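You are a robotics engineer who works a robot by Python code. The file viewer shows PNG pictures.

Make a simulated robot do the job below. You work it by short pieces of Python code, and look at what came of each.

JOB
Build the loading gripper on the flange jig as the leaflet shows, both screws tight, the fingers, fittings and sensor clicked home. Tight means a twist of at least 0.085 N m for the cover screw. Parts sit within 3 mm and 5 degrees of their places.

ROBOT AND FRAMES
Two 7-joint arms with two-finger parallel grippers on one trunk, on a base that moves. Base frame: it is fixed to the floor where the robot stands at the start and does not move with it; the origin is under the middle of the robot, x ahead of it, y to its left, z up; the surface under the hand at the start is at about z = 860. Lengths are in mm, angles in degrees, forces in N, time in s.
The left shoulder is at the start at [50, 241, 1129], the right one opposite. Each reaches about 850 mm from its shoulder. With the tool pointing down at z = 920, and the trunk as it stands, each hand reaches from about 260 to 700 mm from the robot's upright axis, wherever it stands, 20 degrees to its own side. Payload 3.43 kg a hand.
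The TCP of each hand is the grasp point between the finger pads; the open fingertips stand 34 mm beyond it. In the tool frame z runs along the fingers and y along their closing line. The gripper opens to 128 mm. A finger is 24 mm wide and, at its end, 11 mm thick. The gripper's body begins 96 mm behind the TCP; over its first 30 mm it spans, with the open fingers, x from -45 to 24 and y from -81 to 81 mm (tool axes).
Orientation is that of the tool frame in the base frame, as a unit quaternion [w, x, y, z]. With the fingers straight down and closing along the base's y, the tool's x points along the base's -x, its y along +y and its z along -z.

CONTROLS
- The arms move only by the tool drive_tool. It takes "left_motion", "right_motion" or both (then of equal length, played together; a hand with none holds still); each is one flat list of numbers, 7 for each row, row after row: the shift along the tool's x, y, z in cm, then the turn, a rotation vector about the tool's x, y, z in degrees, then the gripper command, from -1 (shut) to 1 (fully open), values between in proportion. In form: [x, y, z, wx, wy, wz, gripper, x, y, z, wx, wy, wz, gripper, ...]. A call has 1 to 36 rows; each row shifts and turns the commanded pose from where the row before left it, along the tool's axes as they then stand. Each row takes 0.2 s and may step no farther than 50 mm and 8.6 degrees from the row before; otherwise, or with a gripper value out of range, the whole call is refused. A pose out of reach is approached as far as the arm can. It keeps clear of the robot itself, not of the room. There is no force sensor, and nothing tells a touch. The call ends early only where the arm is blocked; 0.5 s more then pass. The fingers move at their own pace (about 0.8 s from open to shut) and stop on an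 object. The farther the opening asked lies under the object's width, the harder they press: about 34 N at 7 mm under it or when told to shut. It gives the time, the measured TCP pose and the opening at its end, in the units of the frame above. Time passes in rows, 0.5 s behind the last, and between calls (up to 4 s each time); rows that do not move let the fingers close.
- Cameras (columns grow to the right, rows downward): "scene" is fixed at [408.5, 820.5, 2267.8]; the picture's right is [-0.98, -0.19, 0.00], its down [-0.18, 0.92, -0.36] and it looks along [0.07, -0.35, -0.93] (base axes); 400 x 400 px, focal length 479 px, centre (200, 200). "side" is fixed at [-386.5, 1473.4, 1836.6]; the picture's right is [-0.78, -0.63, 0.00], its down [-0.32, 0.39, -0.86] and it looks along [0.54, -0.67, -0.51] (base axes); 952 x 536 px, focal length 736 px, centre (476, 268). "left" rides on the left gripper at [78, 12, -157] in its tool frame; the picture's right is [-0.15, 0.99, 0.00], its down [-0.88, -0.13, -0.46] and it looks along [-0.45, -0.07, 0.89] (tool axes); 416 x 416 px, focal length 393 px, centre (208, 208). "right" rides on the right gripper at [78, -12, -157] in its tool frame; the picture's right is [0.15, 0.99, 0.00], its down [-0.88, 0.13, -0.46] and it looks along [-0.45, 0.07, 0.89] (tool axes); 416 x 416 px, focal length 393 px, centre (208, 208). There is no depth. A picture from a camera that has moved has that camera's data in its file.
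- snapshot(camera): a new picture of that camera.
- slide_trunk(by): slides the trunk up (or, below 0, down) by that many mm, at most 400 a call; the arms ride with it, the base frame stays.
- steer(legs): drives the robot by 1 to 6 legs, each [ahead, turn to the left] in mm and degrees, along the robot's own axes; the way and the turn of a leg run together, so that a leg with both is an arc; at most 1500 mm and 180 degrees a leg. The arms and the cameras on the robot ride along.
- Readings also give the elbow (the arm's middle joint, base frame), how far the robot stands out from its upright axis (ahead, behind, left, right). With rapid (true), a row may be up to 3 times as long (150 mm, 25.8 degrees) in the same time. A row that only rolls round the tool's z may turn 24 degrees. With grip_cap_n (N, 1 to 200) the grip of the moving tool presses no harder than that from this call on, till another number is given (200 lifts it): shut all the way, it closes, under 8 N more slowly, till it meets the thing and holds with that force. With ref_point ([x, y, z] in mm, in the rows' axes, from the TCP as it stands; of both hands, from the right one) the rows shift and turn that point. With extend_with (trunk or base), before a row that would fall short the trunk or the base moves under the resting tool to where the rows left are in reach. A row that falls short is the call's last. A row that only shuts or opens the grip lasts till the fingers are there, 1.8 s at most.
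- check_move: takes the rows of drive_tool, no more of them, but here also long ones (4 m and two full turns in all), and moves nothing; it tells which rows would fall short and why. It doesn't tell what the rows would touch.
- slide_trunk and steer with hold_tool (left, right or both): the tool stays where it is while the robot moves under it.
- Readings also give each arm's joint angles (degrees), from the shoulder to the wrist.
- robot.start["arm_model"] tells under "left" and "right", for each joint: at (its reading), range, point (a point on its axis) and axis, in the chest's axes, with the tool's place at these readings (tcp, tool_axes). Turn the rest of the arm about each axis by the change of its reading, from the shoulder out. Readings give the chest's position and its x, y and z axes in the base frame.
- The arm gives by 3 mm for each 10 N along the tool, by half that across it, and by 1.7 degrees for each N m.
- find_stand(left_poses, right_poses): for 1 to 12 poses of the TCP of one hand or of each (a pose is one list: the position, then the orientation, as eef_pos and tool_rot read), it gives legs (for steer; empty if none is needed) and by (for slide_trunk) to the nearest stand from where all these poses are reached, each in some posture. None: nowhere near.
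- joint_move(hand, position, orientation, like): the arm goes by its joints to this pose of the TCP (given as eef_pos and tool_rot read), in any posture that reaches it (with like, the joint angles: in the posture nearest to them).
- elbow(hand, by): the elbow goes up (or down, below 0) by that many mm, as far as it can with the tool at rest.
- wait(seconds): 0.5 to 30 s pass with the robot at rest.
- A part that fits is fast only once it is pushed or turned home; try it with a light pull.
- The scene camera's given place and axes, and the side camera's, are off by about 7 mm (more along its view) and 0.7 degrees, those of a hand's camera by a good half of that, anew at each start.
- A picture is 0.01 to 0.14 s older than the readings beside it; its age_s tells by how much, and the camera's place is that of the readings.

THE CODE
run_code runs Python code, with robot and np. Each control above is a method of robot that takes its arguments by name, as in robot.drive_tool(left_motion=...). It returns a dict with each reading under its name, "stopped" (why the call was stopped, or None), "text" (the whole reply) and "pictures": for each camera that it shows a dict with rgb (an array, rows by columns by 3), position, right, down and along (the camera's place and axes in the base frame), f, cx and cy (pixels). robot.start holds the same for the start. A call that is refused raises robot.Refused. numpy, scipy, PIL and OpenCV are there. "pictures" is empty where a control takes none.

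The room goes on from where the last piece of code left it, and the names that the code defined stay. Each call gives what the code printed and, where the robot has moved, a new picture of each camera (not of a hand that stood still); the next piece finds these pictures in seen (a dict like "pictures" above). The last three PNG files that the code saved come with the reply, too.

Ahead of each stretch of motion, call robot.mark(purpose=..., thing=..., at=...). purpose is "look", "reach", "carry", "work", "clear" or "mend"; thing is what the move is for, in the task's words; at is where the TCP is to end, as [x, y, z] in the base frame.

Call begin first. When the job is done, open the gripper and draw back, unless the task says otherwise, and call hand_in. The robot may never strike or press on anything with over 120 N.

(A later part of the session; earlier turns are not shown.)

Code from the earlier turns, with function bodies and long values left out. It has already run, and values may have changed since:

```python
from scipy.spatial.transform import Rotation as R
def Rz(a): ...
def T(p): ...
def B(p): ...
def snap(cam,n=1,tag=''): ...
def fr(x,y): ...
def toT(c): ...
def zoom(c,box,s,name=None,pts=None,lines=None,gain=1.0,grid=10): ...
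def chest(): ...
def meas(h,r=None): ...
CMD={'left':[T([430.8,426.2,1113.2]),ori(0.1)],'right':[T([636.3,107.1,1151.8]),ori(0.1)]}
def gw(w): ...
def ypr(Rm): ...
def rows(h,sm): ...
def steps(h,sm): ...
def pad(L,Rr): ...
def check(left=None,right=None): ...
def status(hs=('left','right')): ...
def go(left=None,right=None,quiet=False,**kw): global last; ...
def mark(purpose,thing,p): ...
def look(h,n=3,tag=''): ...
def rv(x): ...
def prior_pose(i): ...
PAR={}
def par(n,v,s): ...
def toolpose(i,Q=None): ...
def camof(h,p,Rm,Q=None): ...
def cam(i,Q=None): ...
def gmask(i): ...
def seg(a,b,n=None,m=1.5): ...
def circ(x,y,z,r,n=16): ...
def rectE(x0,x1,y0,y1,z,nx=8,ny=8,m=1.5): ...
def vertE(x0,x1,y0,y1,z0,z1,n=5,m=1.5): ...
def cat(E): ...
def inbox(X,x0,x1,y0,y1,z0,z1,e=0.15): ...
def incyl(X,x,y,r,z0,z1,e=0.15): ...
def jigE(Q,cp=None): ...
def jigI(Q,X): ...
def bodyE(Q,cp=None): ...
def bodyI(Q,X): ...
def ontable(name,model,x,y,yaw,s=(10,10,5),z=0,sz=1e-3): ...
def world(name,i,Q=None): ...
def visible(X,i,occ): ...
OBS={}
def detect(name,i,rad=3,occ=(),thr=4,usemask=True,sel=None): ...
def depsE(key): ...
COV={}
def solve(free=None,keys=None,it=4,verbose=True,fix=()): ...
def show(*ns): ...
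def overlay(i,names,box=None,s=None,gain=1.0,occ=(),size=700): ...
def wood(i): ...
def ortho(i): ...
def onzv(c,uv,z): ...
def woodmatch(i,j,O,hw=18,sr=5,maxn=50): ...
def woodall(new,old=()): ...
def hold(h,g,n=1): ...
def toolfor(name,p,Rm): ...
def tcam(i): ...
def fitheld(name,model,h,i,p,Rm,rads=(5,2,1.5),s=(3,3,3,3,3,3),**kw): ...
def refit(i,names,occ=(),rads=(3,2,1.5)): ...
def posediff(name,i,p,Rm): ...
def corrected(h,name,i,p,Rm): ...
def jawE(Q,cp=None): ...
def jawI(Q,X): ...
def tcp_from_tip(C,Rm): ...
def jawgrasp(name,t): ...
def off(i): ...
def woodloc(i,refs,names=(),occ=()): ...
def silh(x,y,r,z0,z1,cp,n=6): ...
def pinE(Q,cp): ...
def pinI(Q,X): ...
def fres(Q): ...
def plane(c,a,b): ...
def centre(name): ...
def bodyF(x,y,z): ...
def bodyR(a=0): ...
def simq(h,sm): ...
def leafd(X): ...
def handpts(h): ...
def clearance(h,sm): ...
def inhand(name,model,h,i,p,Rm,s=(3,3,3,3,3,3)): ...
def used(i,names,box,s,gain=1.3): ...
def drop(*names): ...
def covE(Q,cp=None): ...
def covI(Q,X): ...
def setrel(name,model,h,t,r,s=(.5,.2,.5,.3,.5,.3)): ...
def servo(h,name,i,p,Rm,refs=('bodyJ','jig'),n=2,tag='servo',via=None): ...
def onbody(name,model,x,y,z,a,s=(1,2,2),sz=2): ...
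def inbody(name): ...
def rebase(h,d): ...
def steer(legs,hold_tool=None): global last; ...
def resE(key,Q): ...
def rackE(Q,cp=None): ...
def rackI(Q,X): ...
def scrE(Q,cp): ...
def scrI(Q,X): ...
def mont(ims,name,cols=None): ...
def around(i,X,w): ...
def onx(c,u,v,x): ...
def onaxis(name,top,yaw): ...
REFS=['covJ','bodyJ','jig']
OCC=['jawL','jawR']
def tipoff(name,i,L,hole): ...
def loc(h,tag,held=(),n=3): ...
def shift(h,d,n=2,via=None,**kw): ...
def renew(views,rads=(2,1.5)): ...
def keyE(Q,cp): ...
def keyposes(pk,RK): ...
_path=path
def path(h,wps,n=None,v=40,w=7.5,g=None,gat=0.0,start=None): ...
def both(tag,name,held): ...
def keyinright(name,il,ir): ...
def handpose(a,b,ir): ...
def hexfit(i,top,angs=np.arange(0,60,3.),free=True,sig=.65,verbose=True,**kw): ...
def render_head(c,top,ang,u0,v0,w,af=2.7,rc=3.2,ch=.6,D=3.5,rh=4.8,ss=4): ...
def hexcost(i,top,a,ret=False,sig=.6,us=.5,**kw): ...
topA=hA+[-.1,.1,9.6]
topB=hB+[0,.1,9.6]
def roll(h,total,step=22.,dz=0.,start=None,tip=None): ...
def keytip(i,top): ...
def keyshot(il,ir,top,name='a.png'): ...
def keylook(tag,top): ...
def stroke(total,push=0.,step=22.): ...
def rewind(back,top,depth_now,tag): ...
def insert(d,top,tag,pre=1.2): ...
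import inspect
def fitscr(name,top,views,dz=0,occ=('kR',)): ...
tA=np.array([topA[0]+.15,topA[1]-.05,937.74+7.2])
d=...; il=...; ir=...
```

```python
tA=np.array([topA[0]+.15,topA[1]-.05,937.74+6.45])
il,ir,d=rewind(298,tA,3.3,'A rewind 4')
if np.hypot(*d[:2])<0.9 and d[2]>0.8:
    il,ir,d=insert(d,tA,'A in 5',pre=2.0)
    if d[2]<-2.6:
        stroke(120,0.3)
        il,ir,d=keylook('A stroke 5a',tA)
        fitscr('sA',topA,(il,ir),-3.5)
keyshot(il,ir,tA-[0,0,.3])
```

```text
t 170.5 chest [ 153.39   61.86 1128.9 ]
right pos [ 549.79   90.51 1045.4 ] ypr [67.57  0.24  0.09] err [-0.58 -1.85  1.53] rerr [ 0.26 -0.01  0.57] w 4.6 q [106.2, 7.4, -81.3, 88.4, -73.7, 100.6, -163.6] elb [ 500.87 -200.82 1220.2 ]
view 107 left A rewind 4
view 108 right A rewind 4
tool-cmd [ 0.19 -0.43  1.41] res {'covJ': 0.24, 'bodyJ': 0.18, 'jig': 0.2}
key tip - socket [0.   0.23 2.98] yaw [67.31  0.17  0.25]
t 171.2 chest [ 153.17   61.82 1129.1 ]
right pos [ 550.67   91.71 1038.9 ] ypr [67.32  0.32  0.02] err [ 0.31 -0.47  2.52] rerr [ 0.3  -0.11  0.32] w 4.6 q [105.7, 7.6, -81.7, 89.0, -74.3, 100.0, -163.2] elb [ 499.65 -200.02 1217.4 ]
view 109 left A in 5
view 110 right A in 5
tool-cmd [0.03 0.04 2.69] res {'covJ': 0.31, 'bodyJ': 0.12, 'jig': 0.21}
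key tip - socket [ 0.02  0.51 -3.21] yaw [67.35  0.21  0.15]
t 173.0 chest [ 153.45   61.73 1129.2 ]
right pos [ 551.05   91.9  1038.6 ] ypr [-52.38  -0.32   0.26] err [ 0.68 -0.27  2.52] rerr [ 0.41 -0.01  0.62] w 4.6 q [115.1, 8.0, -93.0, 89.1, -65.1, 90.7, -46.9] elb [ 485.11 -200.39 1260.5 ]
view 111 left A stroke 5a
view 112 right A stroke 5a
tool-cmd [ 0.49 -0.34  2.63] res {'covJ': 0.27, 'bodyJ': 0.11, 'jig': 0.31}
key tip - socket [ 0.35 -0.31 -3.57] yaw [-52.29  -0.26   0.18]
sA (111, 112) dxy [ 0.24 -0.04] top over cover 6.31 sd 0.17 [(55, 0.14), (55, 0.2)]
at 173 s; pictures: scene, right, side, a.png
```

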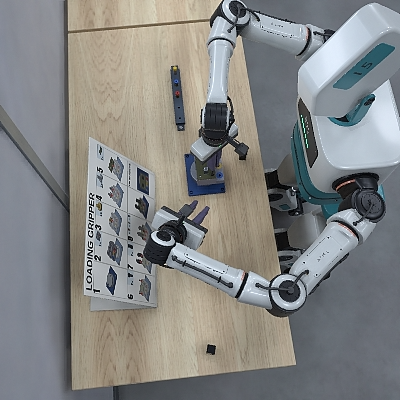

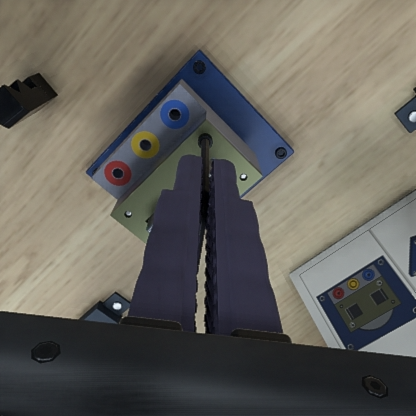

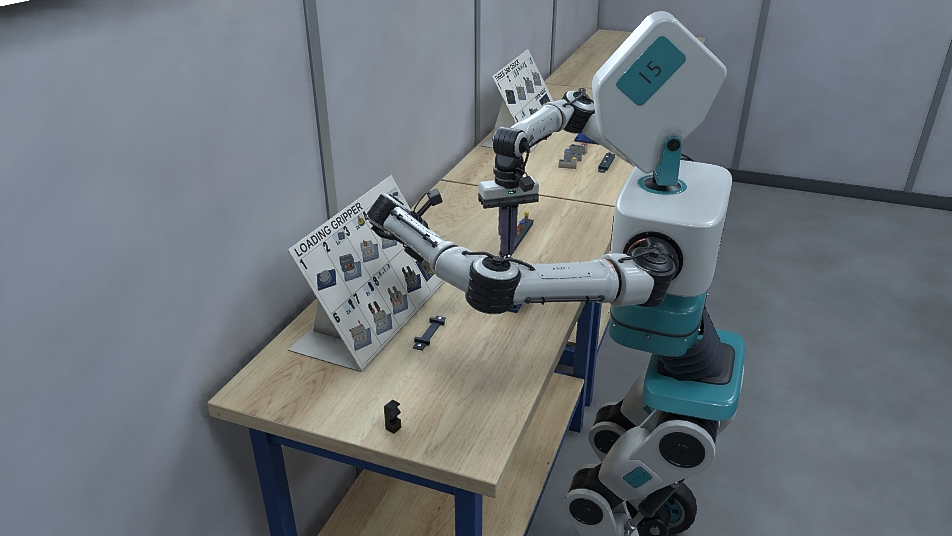

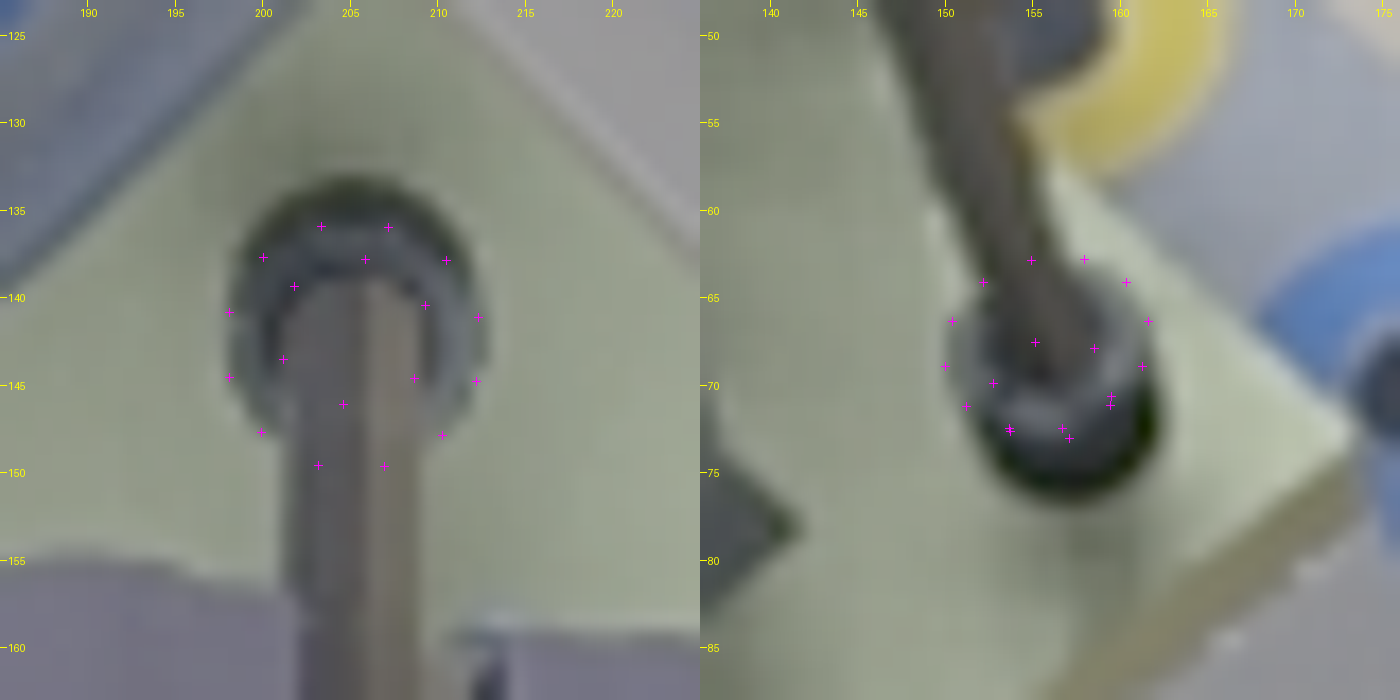

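```python
def snug(maxdeg,step=30,w0=4.6,tag=''):
    done=0
    while done<maxdeg-1:
        st=min(step,maxdeg-done)
        go(None,roll('right',st,step=16),quiet=True);done+=st
        p,Rm=meas('right');e=R.from_matrix(Rm@CMD['right'][1].T).as_rotvec(degrees=True)
        print(done,'w',last['right_grip_width'],'lag',e.round(2),'err',(p-CMD['right'][0]).round(2),'q7',last['right_joint angles'][6])
        if last['right_grip_width']>w0+0.25 or e[2]>1.2 or last['stopped']: break
    return done
n=snug(180)
il,ir,d=keylook('A stroke 5b',tA)
fitscr('sA',topA,(il,ir),-3.8)
keyshot(il,ir,tA-[0,0,.6])
```

```text
30 w 4.6 lag [0.25 0.06 0.34] err [ 0.65 -0.05  2.42] q7 -18.1
60 w 4.6 lag [0.31 0.15 0.25] err [ 0.81 -0.21  2.32] q7 9.7
90 w 4.6 lag [ 0.36 -0.05  0.  ] err [0.93 0.18 3.02] q7 38.1
120 w 4.6 lag [-0.   -0.    0.01] err [0.82 0.52 2.92] q7 65.3
150 w 4.6 lag [ 0.25  0.03 -0.07] err [ 0.96 -0.05  2.92] q7 92.3
180 w 4.6 lag [0.32 0.06 0.25] err [ 0.74 -0.08  2.92] q7 117.5
view 113 left A stroke 5b
view 114 right A stroke 5b
tool-cmd [ 0.21 -0.21  2.26] res {'covJ': 0.25, 'bodyJ': 0.13, 'jig': 0.28}
key tip - socket [-0.24  0.38 -3.95] yaw [127.48   0.28  -0.06]
sA (113, 114) dxy [0.22 0.02] top over cover 5.99 sd 0.14 [(53, 0.21), (55, 0.2)]
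at 178 s; pictures: scene, right, side, a.png
```

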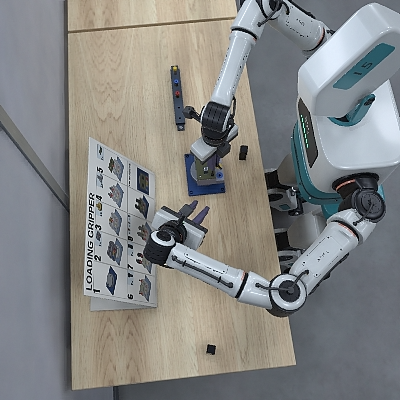

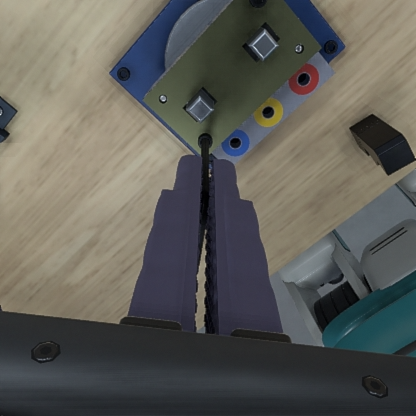

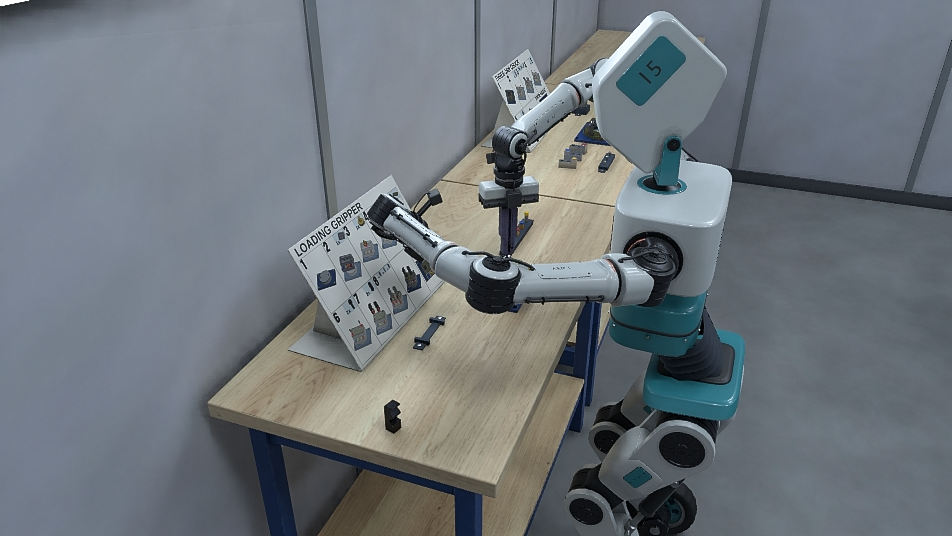

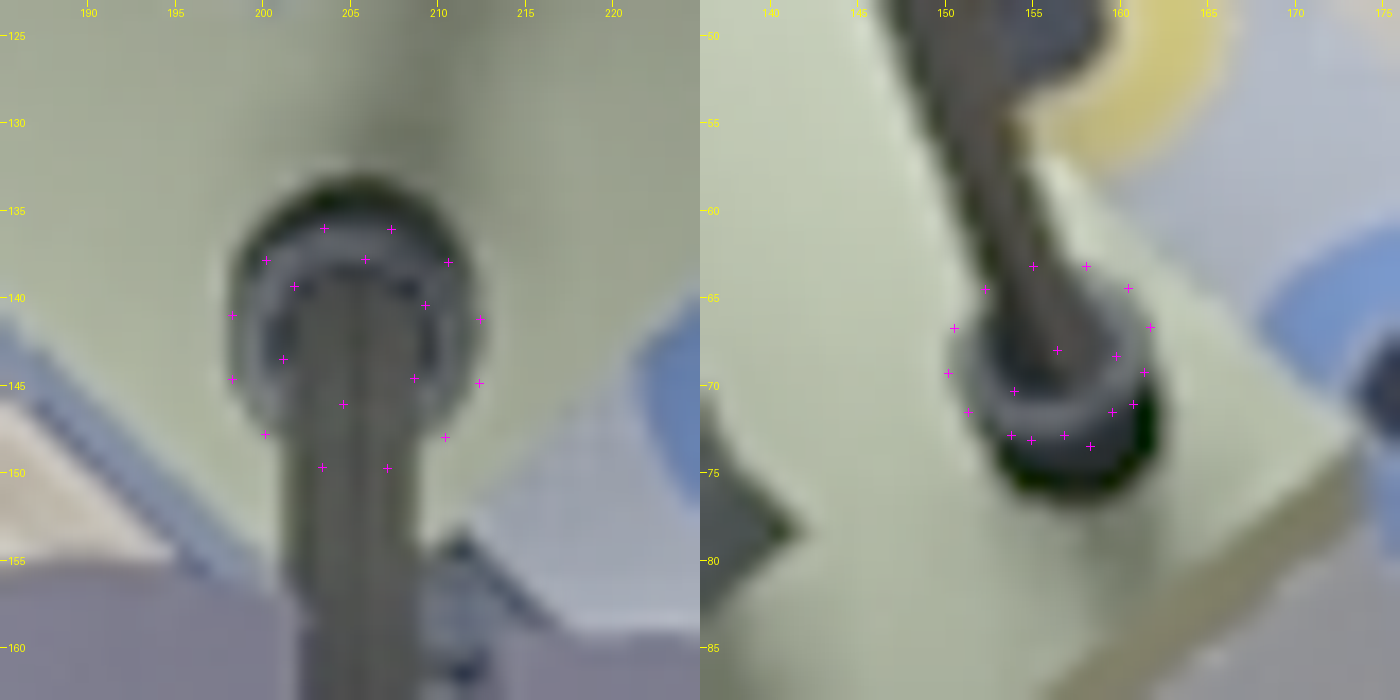

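```python
tA=np.array([topA[0]+.15,topA[1]-.05,937.74+5.9])
il,ir,d=rewind(298,tA,3.0,'A rewind 5')
if np.hypot(*d[:2])<0.9 and d[2]>0.8:
    il,ir,d=insert(d,tA,'A in 6',pre=1.6)
    if d[2]<-2.6:
        n=snug(150)
        il,ir,d=keylook('A stroke 6a',tA)
        fitscr('sA',topA,(il,ir),-4)
keyshot(il,ir,tA-[0,0,.3])
```

```text
t 182.2 chest [ 152.     61.76 1130.4 ]
right pos [ 552.93   90.18 1043.4 ] ypr [67.32  0.16  0.01] err [ 2.56 -2.    0.46] rerr [ 0.15 -0.06  0.32] w 4.6 q [105.1, 7.3, -80.5, 88.6, -74.9, 101.3, -163.1] elb [ 502.75 -200.14 1214.9 ]
view 115 left A rewind 5
view 116 right A rewind 5
tool-cmd [ 0.27 -0.18  0.64] res {'covJ': 0.26, 'bodyJ': 0.1, 'jig': 0.21}
key tip - socket [0.24 0.   1.84] yaw [67.28  0.05  0.1 ]
t 183.0 chest [ 153.14   61.72 1130.  ]
right pos [ 549.83   91.34 1040.8 ] ypr [67.16  0.25 -0.07] err [-0.35 -0.84  3.8 ] rerr [ 0.2  -0.16  0.16] w 4.6 q [105.9, 7.5, -81.6, 88.9, -74.2, 100.2, -163.1] elb [ 499.68 -201.29 1218.8 ]
view 117 left A in 6
view 118 right A in 6
tool-cmd [-0.19  0.23  3.85] res {'covJ': 0.25, 'bodyJ': 0.11, 'jig': 0.18}
key tip - socket [-0.04  0.61 -0.88] yaw [67.21  0.24 -0.06]
at 183 s; pictures: scene, right, side, a.png
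```

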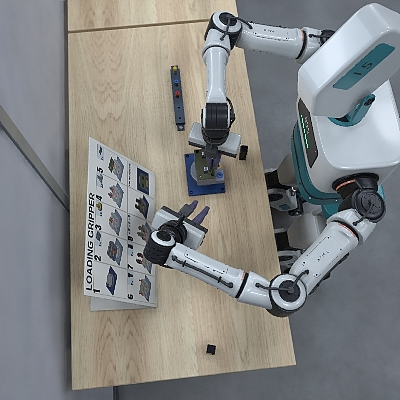

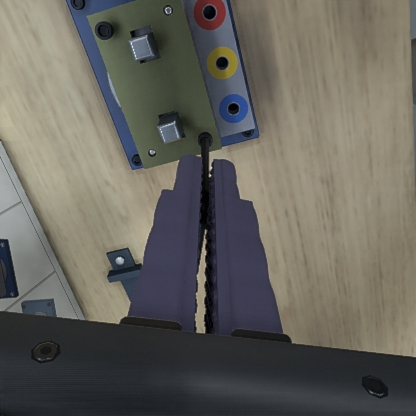

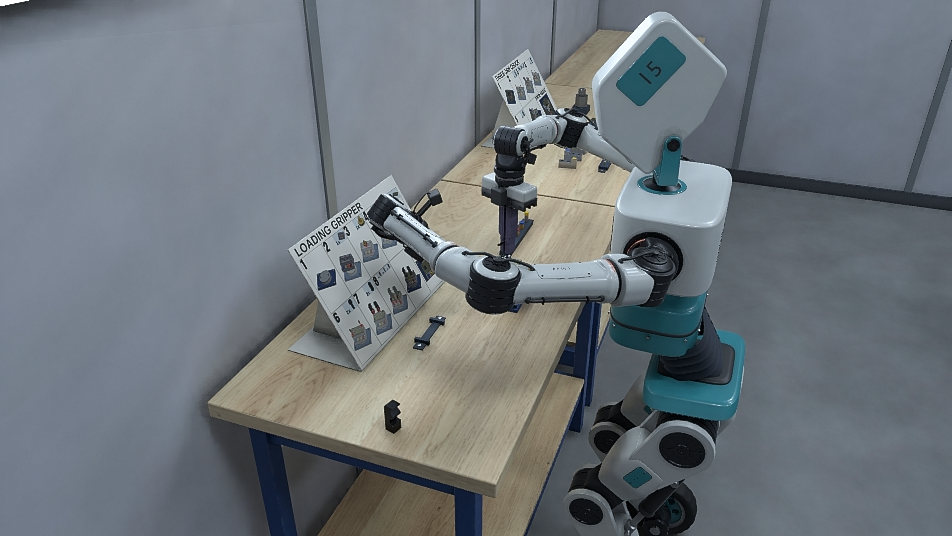

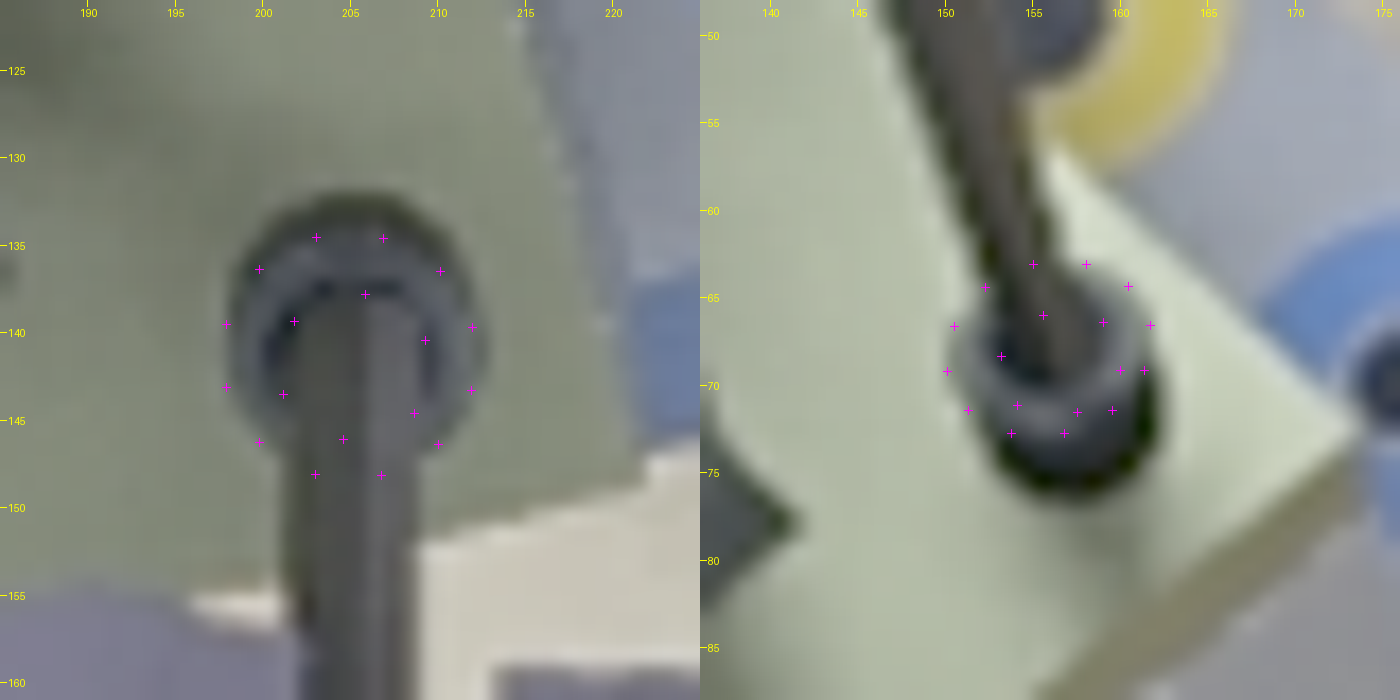

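```python
print([j['range'] for j in robot.start['arm_model']['right']['joints']] if 'joints' in robot.start['arm_model']['right'] else robot.start['arm_model']['right'])
p,Rm=CMD['right']
s=[(p+[0,-0.3,0],Rm@Rz(12),-1)]+[(p+[0,-0.3,0],Rm@Rz(a),-1) for a in (26,40,50,60)]
go(None,s)
il,ir,d=keylook('A in 6b',tA)
keyshot(il,ir,tA-[0,0,.1])
```

```text
{'at': [118.29, 24.68, -85.94, 72.14, -69.1, 112.24, -127.4], 'range': [[-66.0, 170.0], [-23.0, 147.0], [-147.0, 147.0], [2.0, 144.0], [-164.0, 164.0], [-115.0, 115.0], [-172.0, 172.0]], 'point': [[50.0, -176.7, 0.0], [50.0, -241.1, 0.0], [124.4, -280.0, 40.0], [304.7, -352.5, 138.7], [371.9, -295.4, 181.7], [486.7, -145.6, 259.1], [486.7, -145.5, 204.1]], 'axis': [[0.0, -1.0, 0.0], [0.4739, 0.0, -0.8806], [0.8002, -0.4175, 0.4306], [-0.4987, -0.0644, 0.8644], [0.5626, 0.7346, 0.3793], [-0.7939, 0.608, -0.0001], [0.0006, 0.0007, -1.0]], 'slides': [False, False, False, False, False, False, False], 'tcp': [486.8, -145.4, 23.1], 'tool_axes': [[-1.0, 0.0007, -0.0006], [0.0007, 1.0, 0.0007], [0.0006, 0.0007, -1.0]]}
t 184.6 chest [ 152.86   61.5  1129.8 ]
right pos [ 551.01   91.08 1037.1 ] ypr [7.35 0.1  0.45] err [ 0.83 -0.79  0.1 ] rerr [ 0.46 -0.04  0.35] w 4.6 q [109.9, 8.3, -86.8, 89.6, -70.3, 95.5, -104.3] elb [ 495.78 -203.44 1233.6 ]
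view 119 left A in 6b
view 120 right A in 6b
tool-cmd [ 0.52 -0.04  1.38] res {'covJ': 0.14, 'bodyJ': 0.1, 'jig': 0.16}
key tip - socket [ 0.56  0.17 -3.35] yaw [7.36 0.11 0.45]
at 185 s; pictures: scene, right, side, a.png
```

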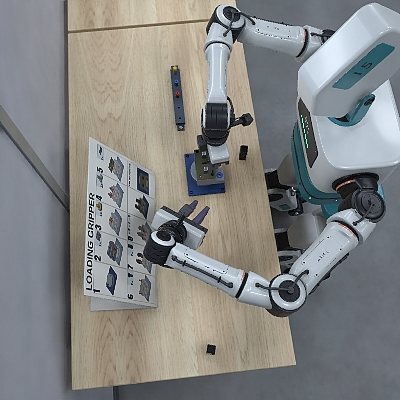

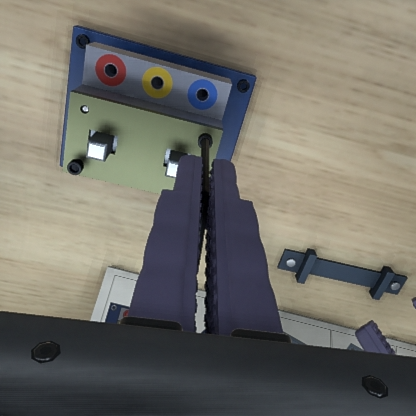

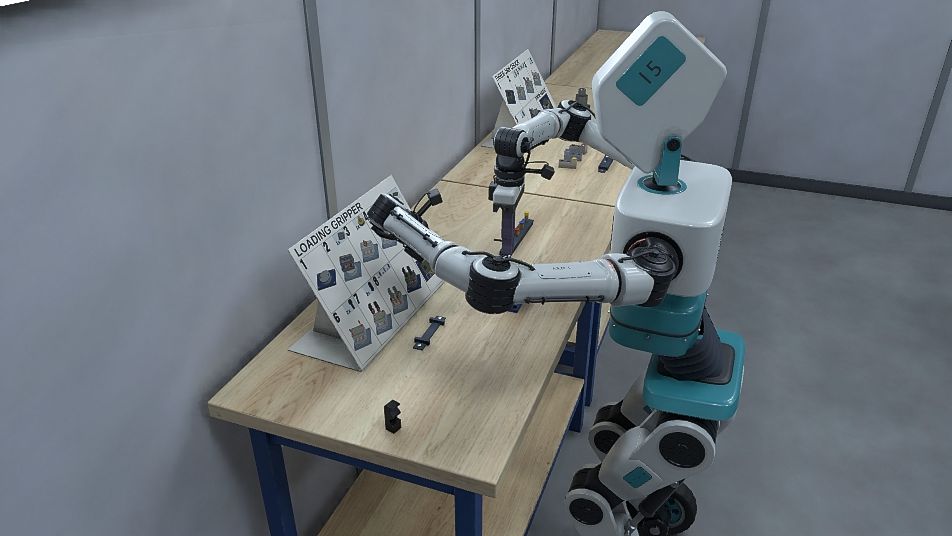

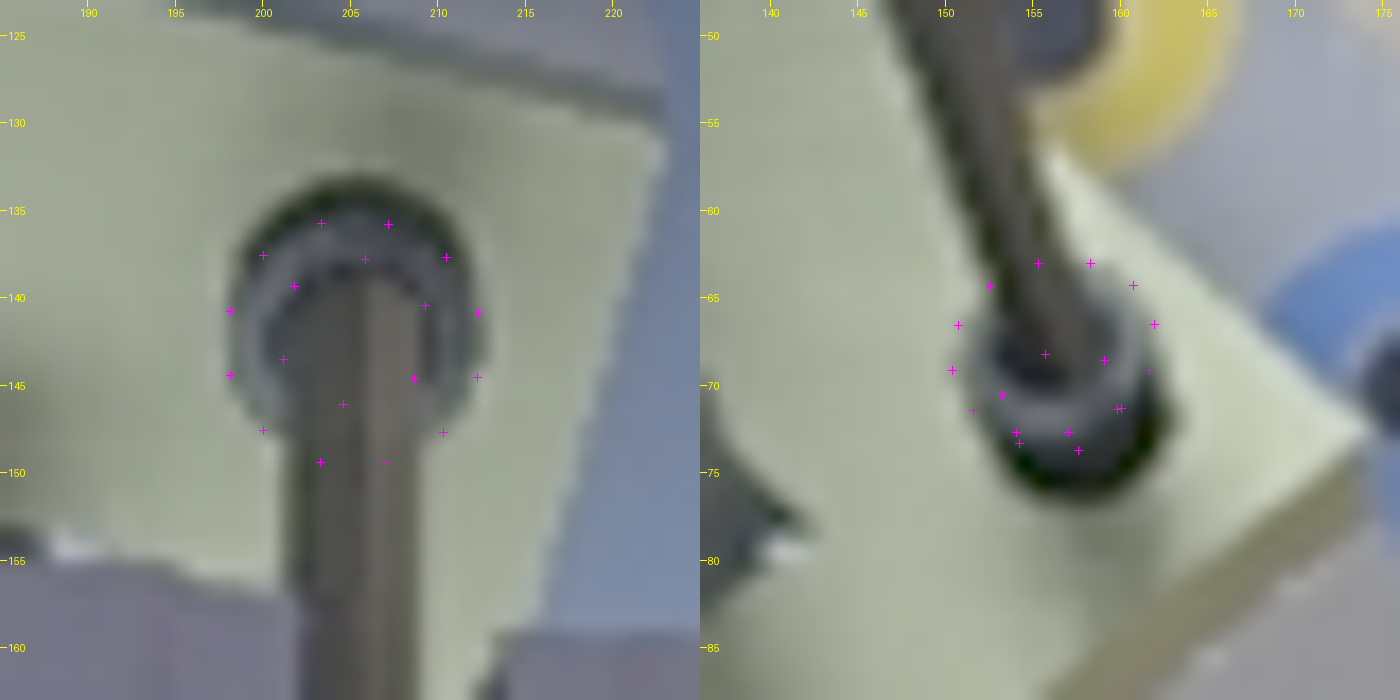

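```python
n=snug(120)
il,ir,d=keylook('A stroke 6c',tA)
fitscr('sA',topA,(il,ir),-4)
keyshot(il,ir,tA-[0,0,.3])
```

```text
30 w 4.6 lag [0.25 0.03 0.61] err [ 1.08 -0.66  0.1 ] q7 -75.5
60 w 4.7 lag [0.23 0.12 0.72] err [ 1.14 -0.47  0.1 ] q7 -46.8
90 w 4.7 lag [0.09 0.07 0.59] err [ 1.23 -0.5   0.1 ] q7 -17.9
120 w 5.1 lag [0.11 0.3  0.89] err [1.03 0.19 0.4 ] q7 9.8
view 121 left A stroke 6c
view 122 right A stroke 6c
tool-cmd [ 0.26 -0.09  1.26] res {'covJ': 0.55, 'bodyJ': 0.28, 'jig': 0.34}
key tip - socket [-1.02 -0.53 -3.48] yaw [-111.92    0.01   -0.42]
sA (121, 122) dxy [ 0.53 -0.11] top over cover 5.68 sd 0.29 [(55, 0.14), (52, 0.17)]
at 187 s; pictures: scene, right, side, a.png
```

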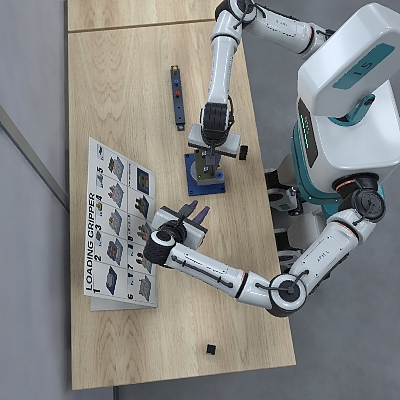

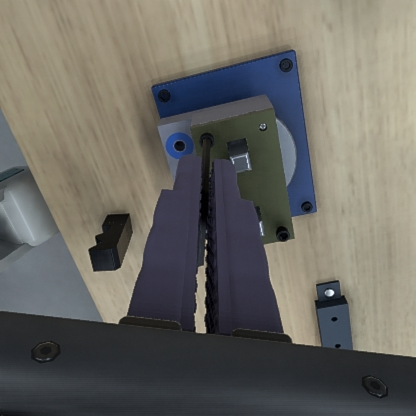

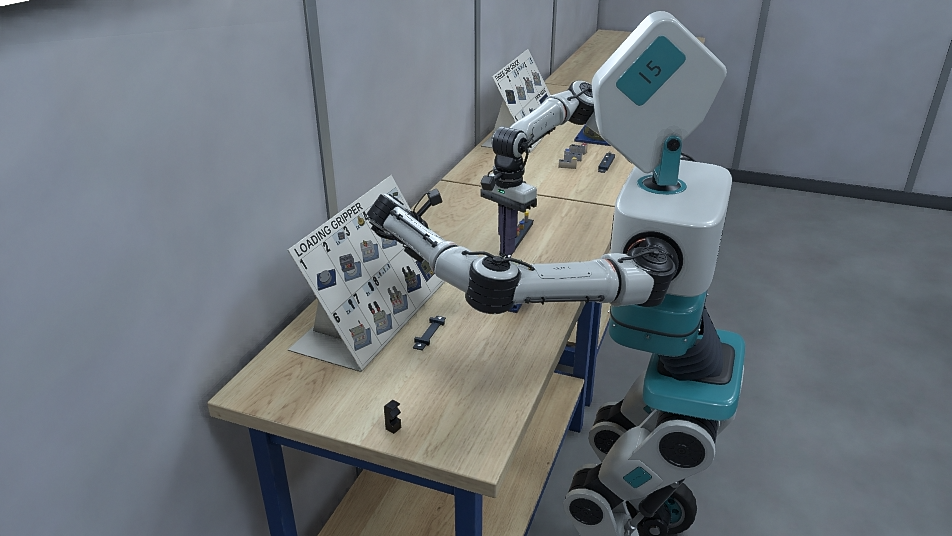

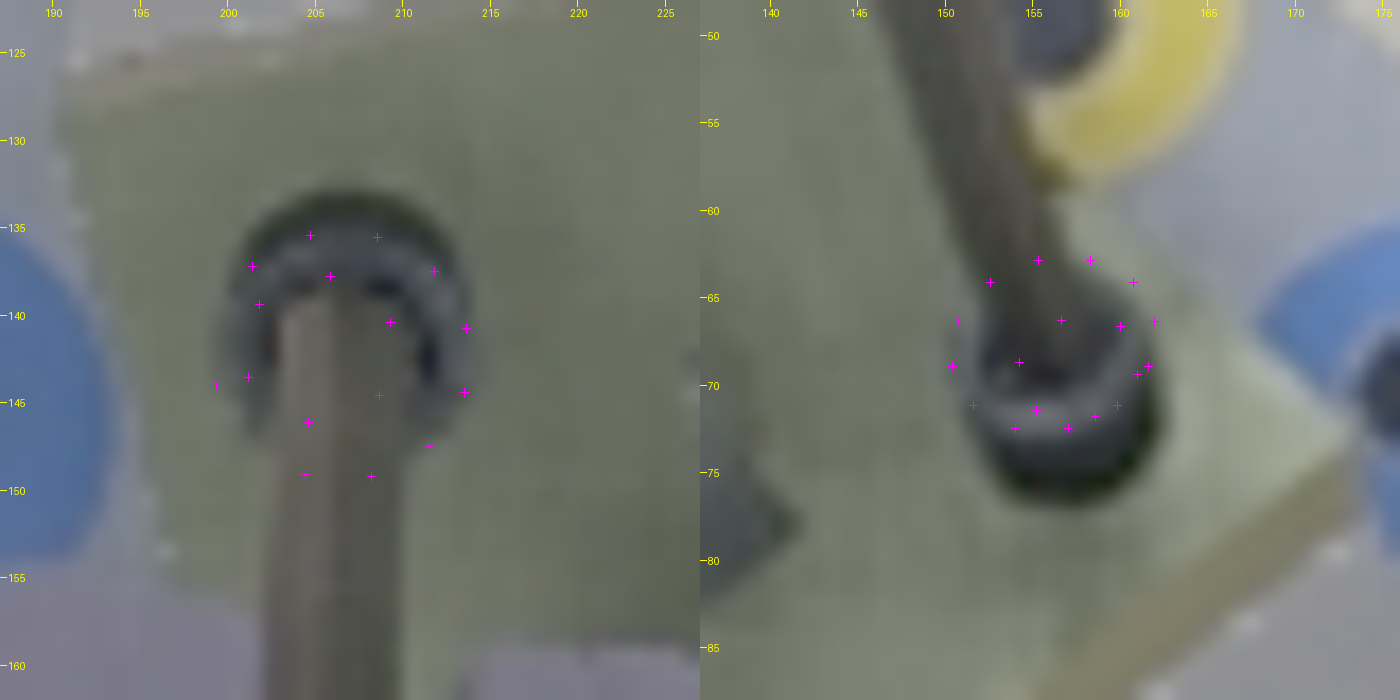

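```python
print(last['text'][:1800])
print(PAR['p_bodyJ'],PAR['p_covJ'])
renew([121,122])
mont([zoom(cam(i),(165,120,255,330),4,gain=2.2,grid=20) for i in (98,120,122)],'a.png')
mont([zoom(cam(i),(0,0,416,416),2,gain=1.3,grid=50) for i in (121,)],'b.png')
```

```text
time_s: 187.4
left_eef_pos: [515.0, 407.0, 1039.8]
left_tool_rot: [-0.311, -0.544, 0.746, -0.224]
left_grip_width: 24.4
left_joint angles: [101.1, 43.7, -94.3, 72.8, 142.1, -98.2, 90.1]
left_elbow: [272.8, 610.5, 1174.1]
right_eef_pos: [500.2, 249.2, 1037.4]
right_tool_rot: [-0.002, 0.738, 0.675, -0.002]
right_grip_width: 5.1
right_joint angles: [121.0, 7.2, -100.1, 88.8, -58.7, 85.5, 9.8]
right_elbow: [508.5, -49.2, 1284.0]
right joints allow a turn about the tool's z of: [200.0, -190.0]
trunk travel left (down, up): [-301.0, 100.0]
robot x, y, heading: [131.7, 104.2, 17.1]
stands out: [609.0, 280.0, 503.0, 317.0]
chest position: [128.2, 103.6, 1130.1]
chest axes: [[0.9558, 0.2941, 0.0], [-0.2941, 0.9558, -0.0002], [0.0, 0.0002, 1.0]]
[570.18  52.64   1.    30.4 ] [570.21  52.59   1.13  72.61]
p_bodyJ [569.67  52.04  -0.09  30.29] +- [0.12 0.18 0.09 0.33]
p_covJ [569.48  51.45   0.07  71.24] +- [0.1  0.19 0.08 0.31]
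{('covJ', 121): 0.22, ('bodyJ', 121): 0.24, ('jig', 121): 0.12, ('covJ', 122): 0.22, ('bodyJ', 122): 0.11, ('jig', 122): 0.32}
at 187 s; pictures: a.png, b.png
```

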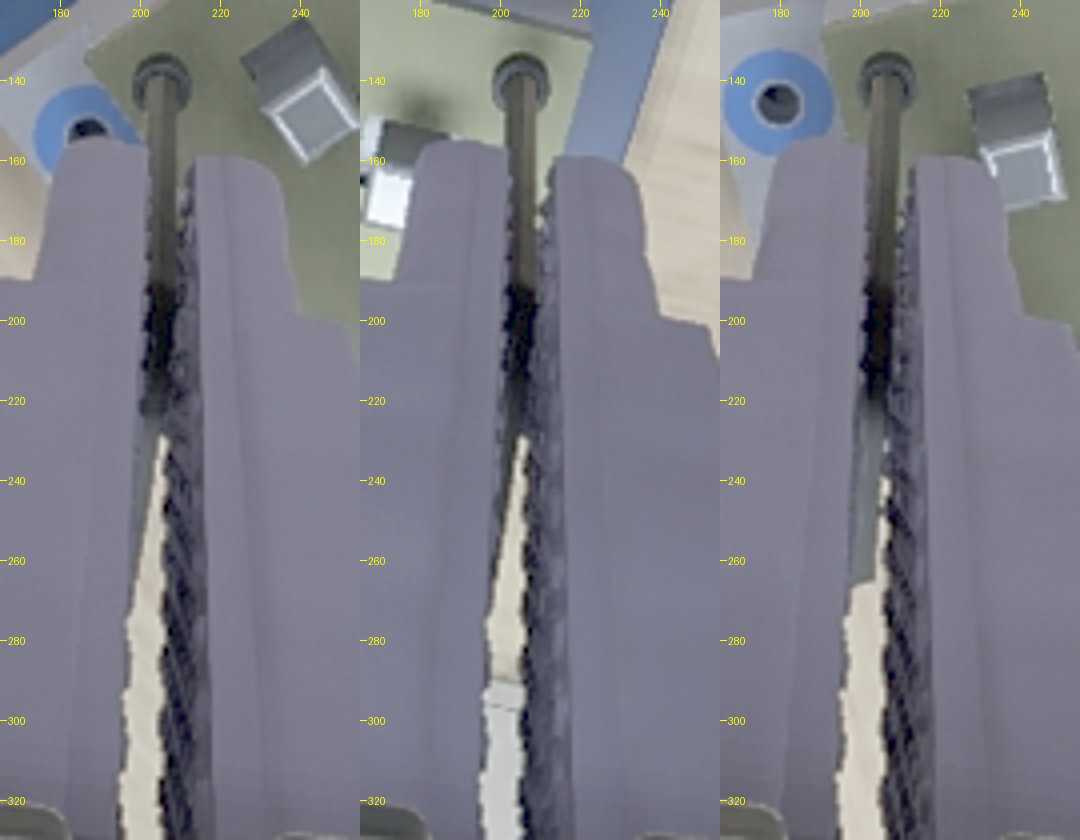

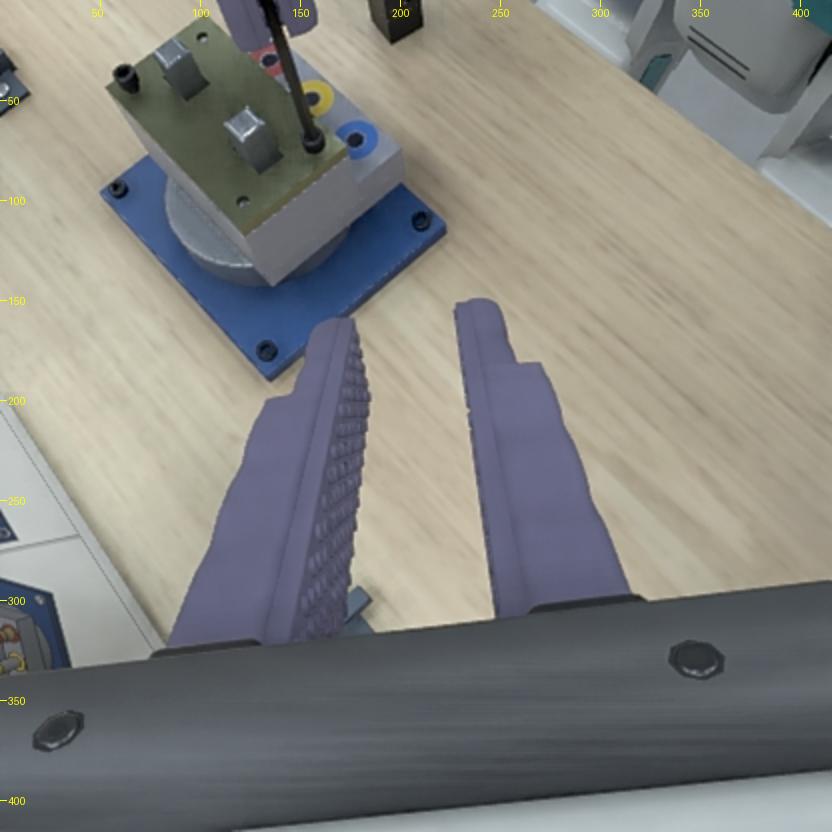

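```python
go(None,roll('right',6,step=16),grip_cap_n=200)
il,ir=both('A final','',[])
mont([zoom(cam(i),(165,120,255,330),4,gain=2.2,grid=20) for i in (120,122,ir)],'a.png')
```

```text
t 187.9 chest [ 152.89   61.59 1130.1 ]
right pos [ 550.87   91.65 1037.4 ] ypr [-118.12   -0.29   -0.35] err [ 0.69 -0.23  0.4 ] rerr [0.43 0.17 0.88] w 5.1 q [121.6, 7.4, -100.8, 89.3, -58.1, 84.7, 15.6] elb [ 468.63 -200.26 1286.9 ]
view 123 left A final
view 124 right A final
at 188 s; pictures: scene, right, side, a.png
```

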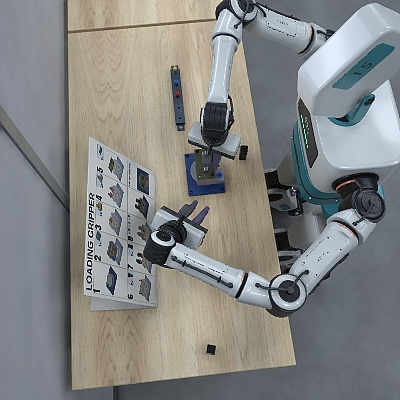

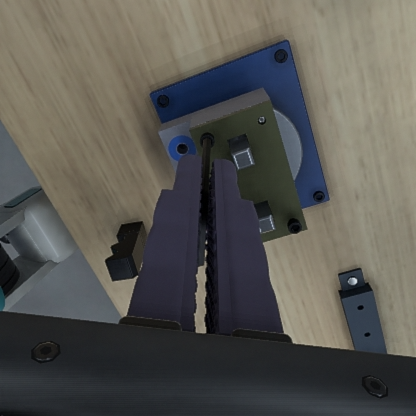

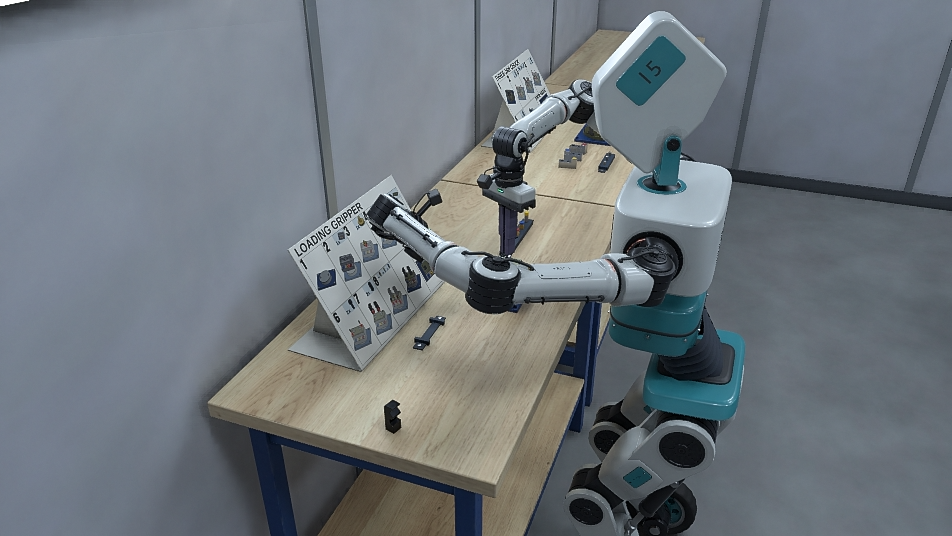

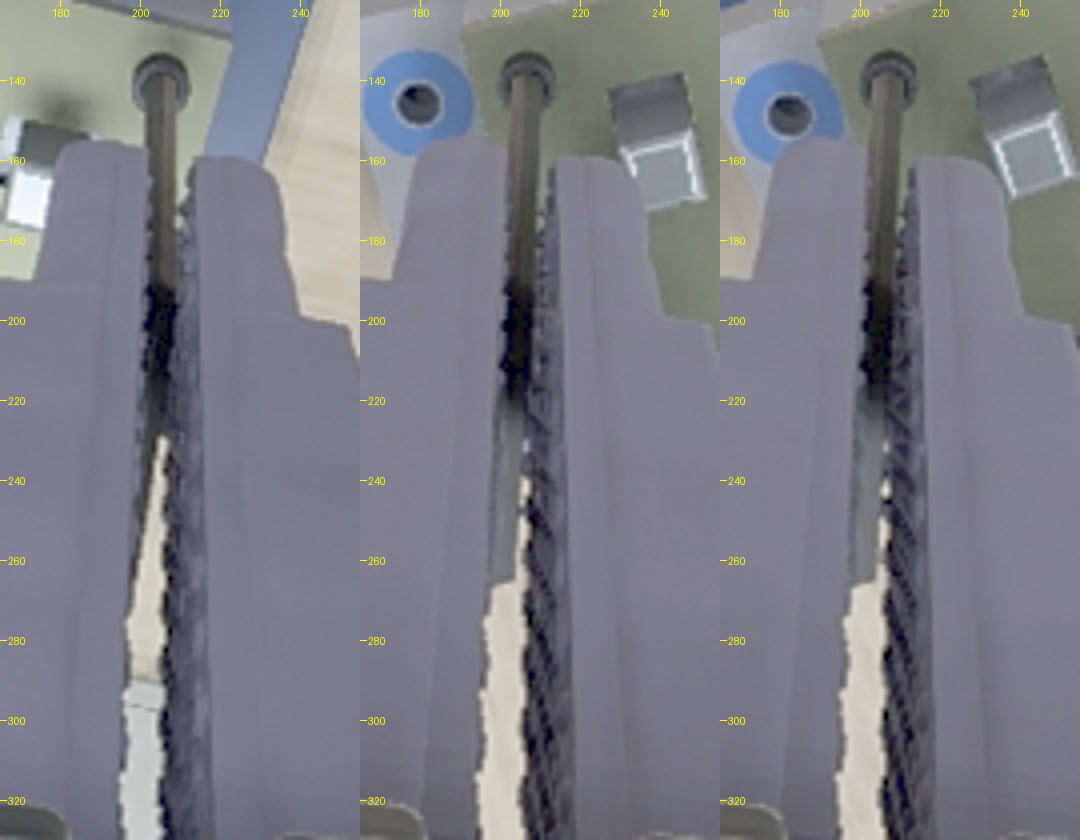

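```python
n=snug(30,step=15,w0=5.35)
il,ir=both('A final2','',[])
mont([zoom(cam(i),(165,120,255,330),4,gain=2.2,grid=20) for i in (120,124,ir)],'a.png')
```

```text
15 w 4.7 lag [0.64 0.28 0.85] err [ 0.12 -0.37  1.3 ] q7 29.7
30 w 7.2 lag [0.29 0.5  1.03] err [ 0.66 -0.32  1.2 ] q7 43.4
view 125 left A final2
view 126 right A final2
at 189 s; pictures: scene, right, side, a.png
```

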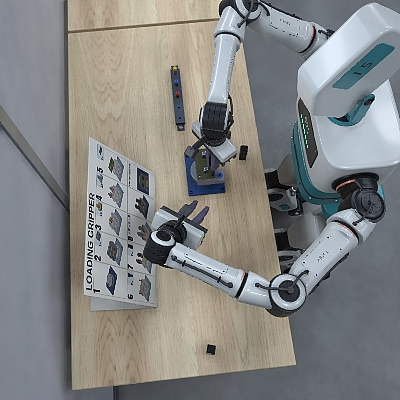

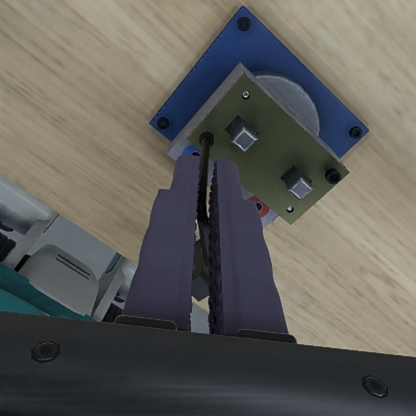

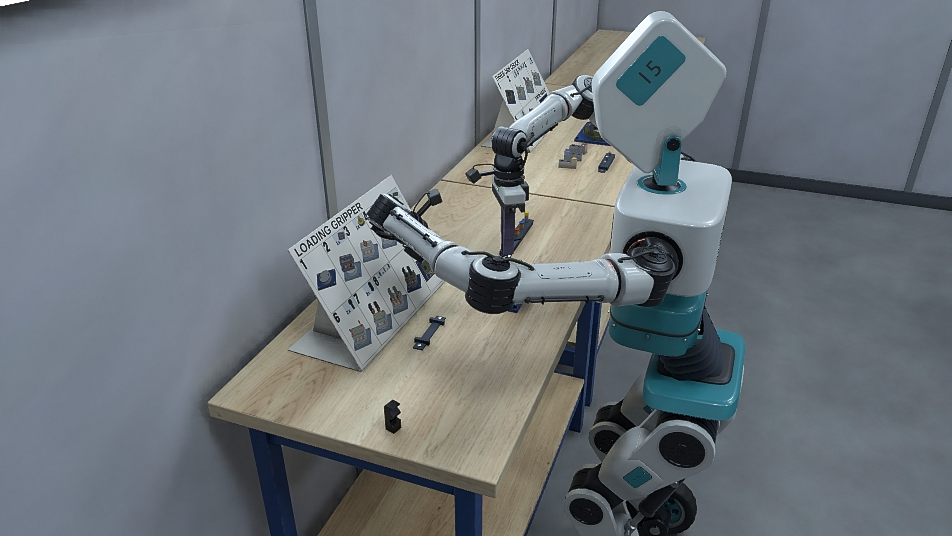

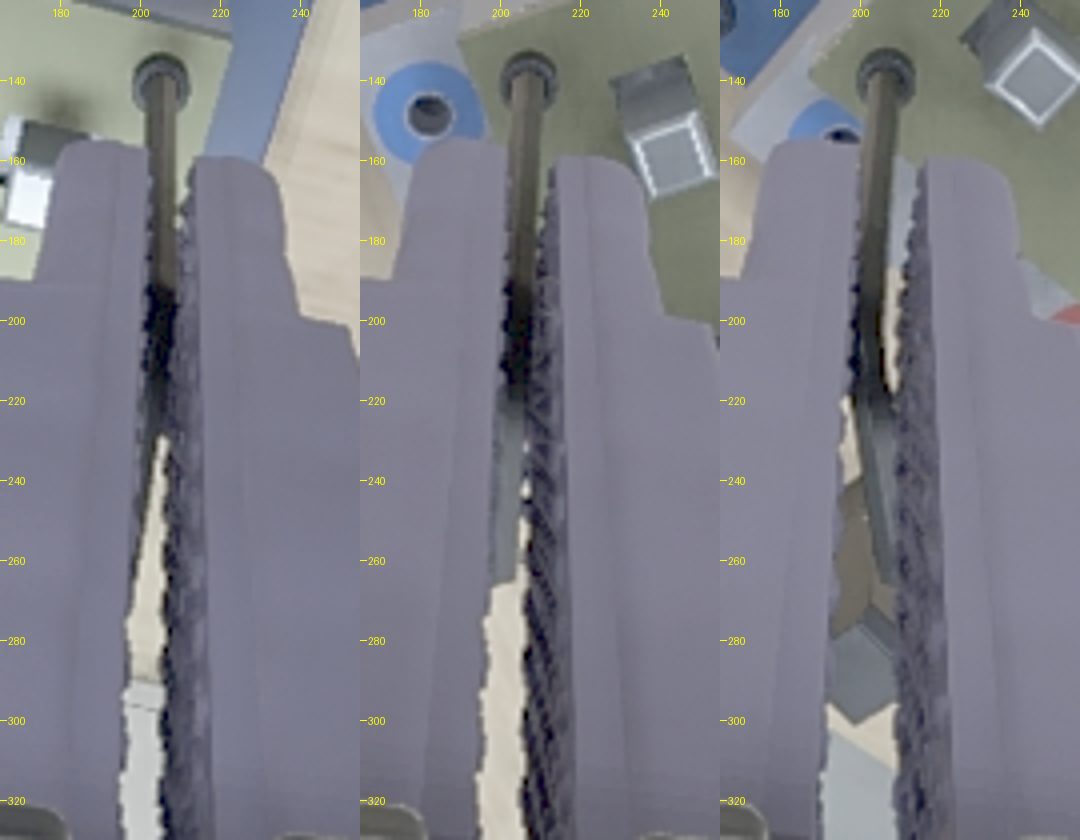

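```python
import io,contextlib
with contextlib.redirect_stdout(io.StringIO()):
    for i in (123,124,125,126): refit(i,REFS,OCC+['kR'],rads=(4,3,2,1.5))
renew([121,122,123,124,125,126])
print(bodyF(19,-40,47.9),bodyF(-19,40,47.9))
tB0=bodyF(19,-40,47.9+9.6)
fitscr('sB',tB0,(123,124,125,126),0,occ=())
fitscr('sB',topB,(81,82,87,88),0,occ=())
fitscr('sA',bodyF(-19,40,47.9+9.6),(123,124,125,126),-4)
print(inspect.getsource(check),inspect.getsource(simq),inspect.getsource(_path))
mont([zoom(cam(i),around(i,tB0,14),20,gain=2.2,grid=5) for i in (124,126,125)],'a.png')
```

```text
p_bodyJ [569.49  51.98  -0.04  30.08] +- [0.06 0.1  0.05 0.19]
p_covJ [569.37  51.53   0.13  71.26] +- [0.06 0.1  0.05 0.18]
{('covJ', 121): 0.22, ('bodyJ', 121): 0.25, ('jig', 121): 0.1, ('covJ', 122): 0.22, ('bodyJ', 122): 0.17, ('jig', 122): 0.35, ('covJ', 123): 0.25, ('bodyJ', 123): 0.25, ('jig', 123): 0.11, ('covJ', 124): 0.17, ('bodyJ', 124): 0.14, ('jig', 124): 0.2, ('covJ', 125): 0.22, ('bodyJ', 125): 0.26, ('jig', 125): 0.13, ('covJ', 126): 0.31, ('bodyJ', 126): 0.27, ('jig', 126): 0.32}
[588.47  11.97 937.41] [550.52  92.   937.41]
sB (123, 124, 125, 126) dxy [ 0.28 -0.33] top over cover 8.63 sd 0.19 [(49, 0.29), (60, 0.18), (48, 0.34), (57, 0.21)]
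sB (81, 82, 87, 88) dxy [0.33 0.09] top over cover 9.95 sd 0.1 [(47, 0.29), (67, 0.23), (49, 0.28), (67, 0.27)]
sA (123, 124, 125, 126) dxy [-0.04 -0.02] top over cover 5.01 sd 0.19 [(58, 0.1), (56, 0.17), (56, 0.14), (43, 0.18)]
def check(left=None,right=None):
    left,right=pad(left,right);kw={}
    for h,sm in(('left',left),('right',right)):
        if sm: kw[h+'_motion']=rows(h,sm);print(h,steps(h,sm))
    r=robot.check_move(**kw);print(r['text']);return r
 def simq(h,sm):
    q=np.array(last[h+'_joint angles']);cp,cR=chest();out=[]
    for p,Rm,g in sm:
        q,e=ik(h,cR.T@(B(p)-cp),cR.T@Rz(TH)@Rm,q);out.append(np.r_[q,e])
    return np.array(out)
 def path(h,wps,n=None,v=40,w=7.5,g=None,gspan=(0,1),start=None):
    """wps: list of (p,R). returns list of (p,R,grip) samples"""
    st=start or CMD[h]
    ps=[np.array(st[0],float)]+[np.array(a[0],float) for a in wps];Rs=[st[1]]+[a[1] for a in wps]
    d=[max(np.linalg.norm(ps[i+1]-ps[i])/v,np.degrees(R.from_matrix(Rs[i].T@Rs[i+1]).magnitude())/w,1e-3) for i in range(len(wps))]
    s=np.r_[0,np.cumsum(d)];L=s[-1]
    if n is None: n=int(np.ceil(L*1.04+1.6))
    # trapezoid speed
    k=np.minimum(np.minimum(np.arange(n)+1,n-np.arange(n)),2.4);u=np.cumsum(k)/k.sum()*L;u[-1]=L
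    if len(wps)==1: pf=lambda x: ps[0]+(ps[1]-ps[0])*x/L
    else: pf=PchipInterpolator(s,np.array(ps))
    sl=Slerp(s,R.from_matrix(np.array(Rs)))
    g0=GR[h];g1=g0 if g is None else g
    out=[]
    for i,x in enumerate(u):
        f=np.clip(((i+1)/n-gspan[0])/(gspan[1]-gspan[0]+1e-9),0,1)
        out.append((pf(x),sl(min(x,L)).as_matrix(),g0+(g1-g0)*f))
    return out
at 189 s; pictures: a.png
```

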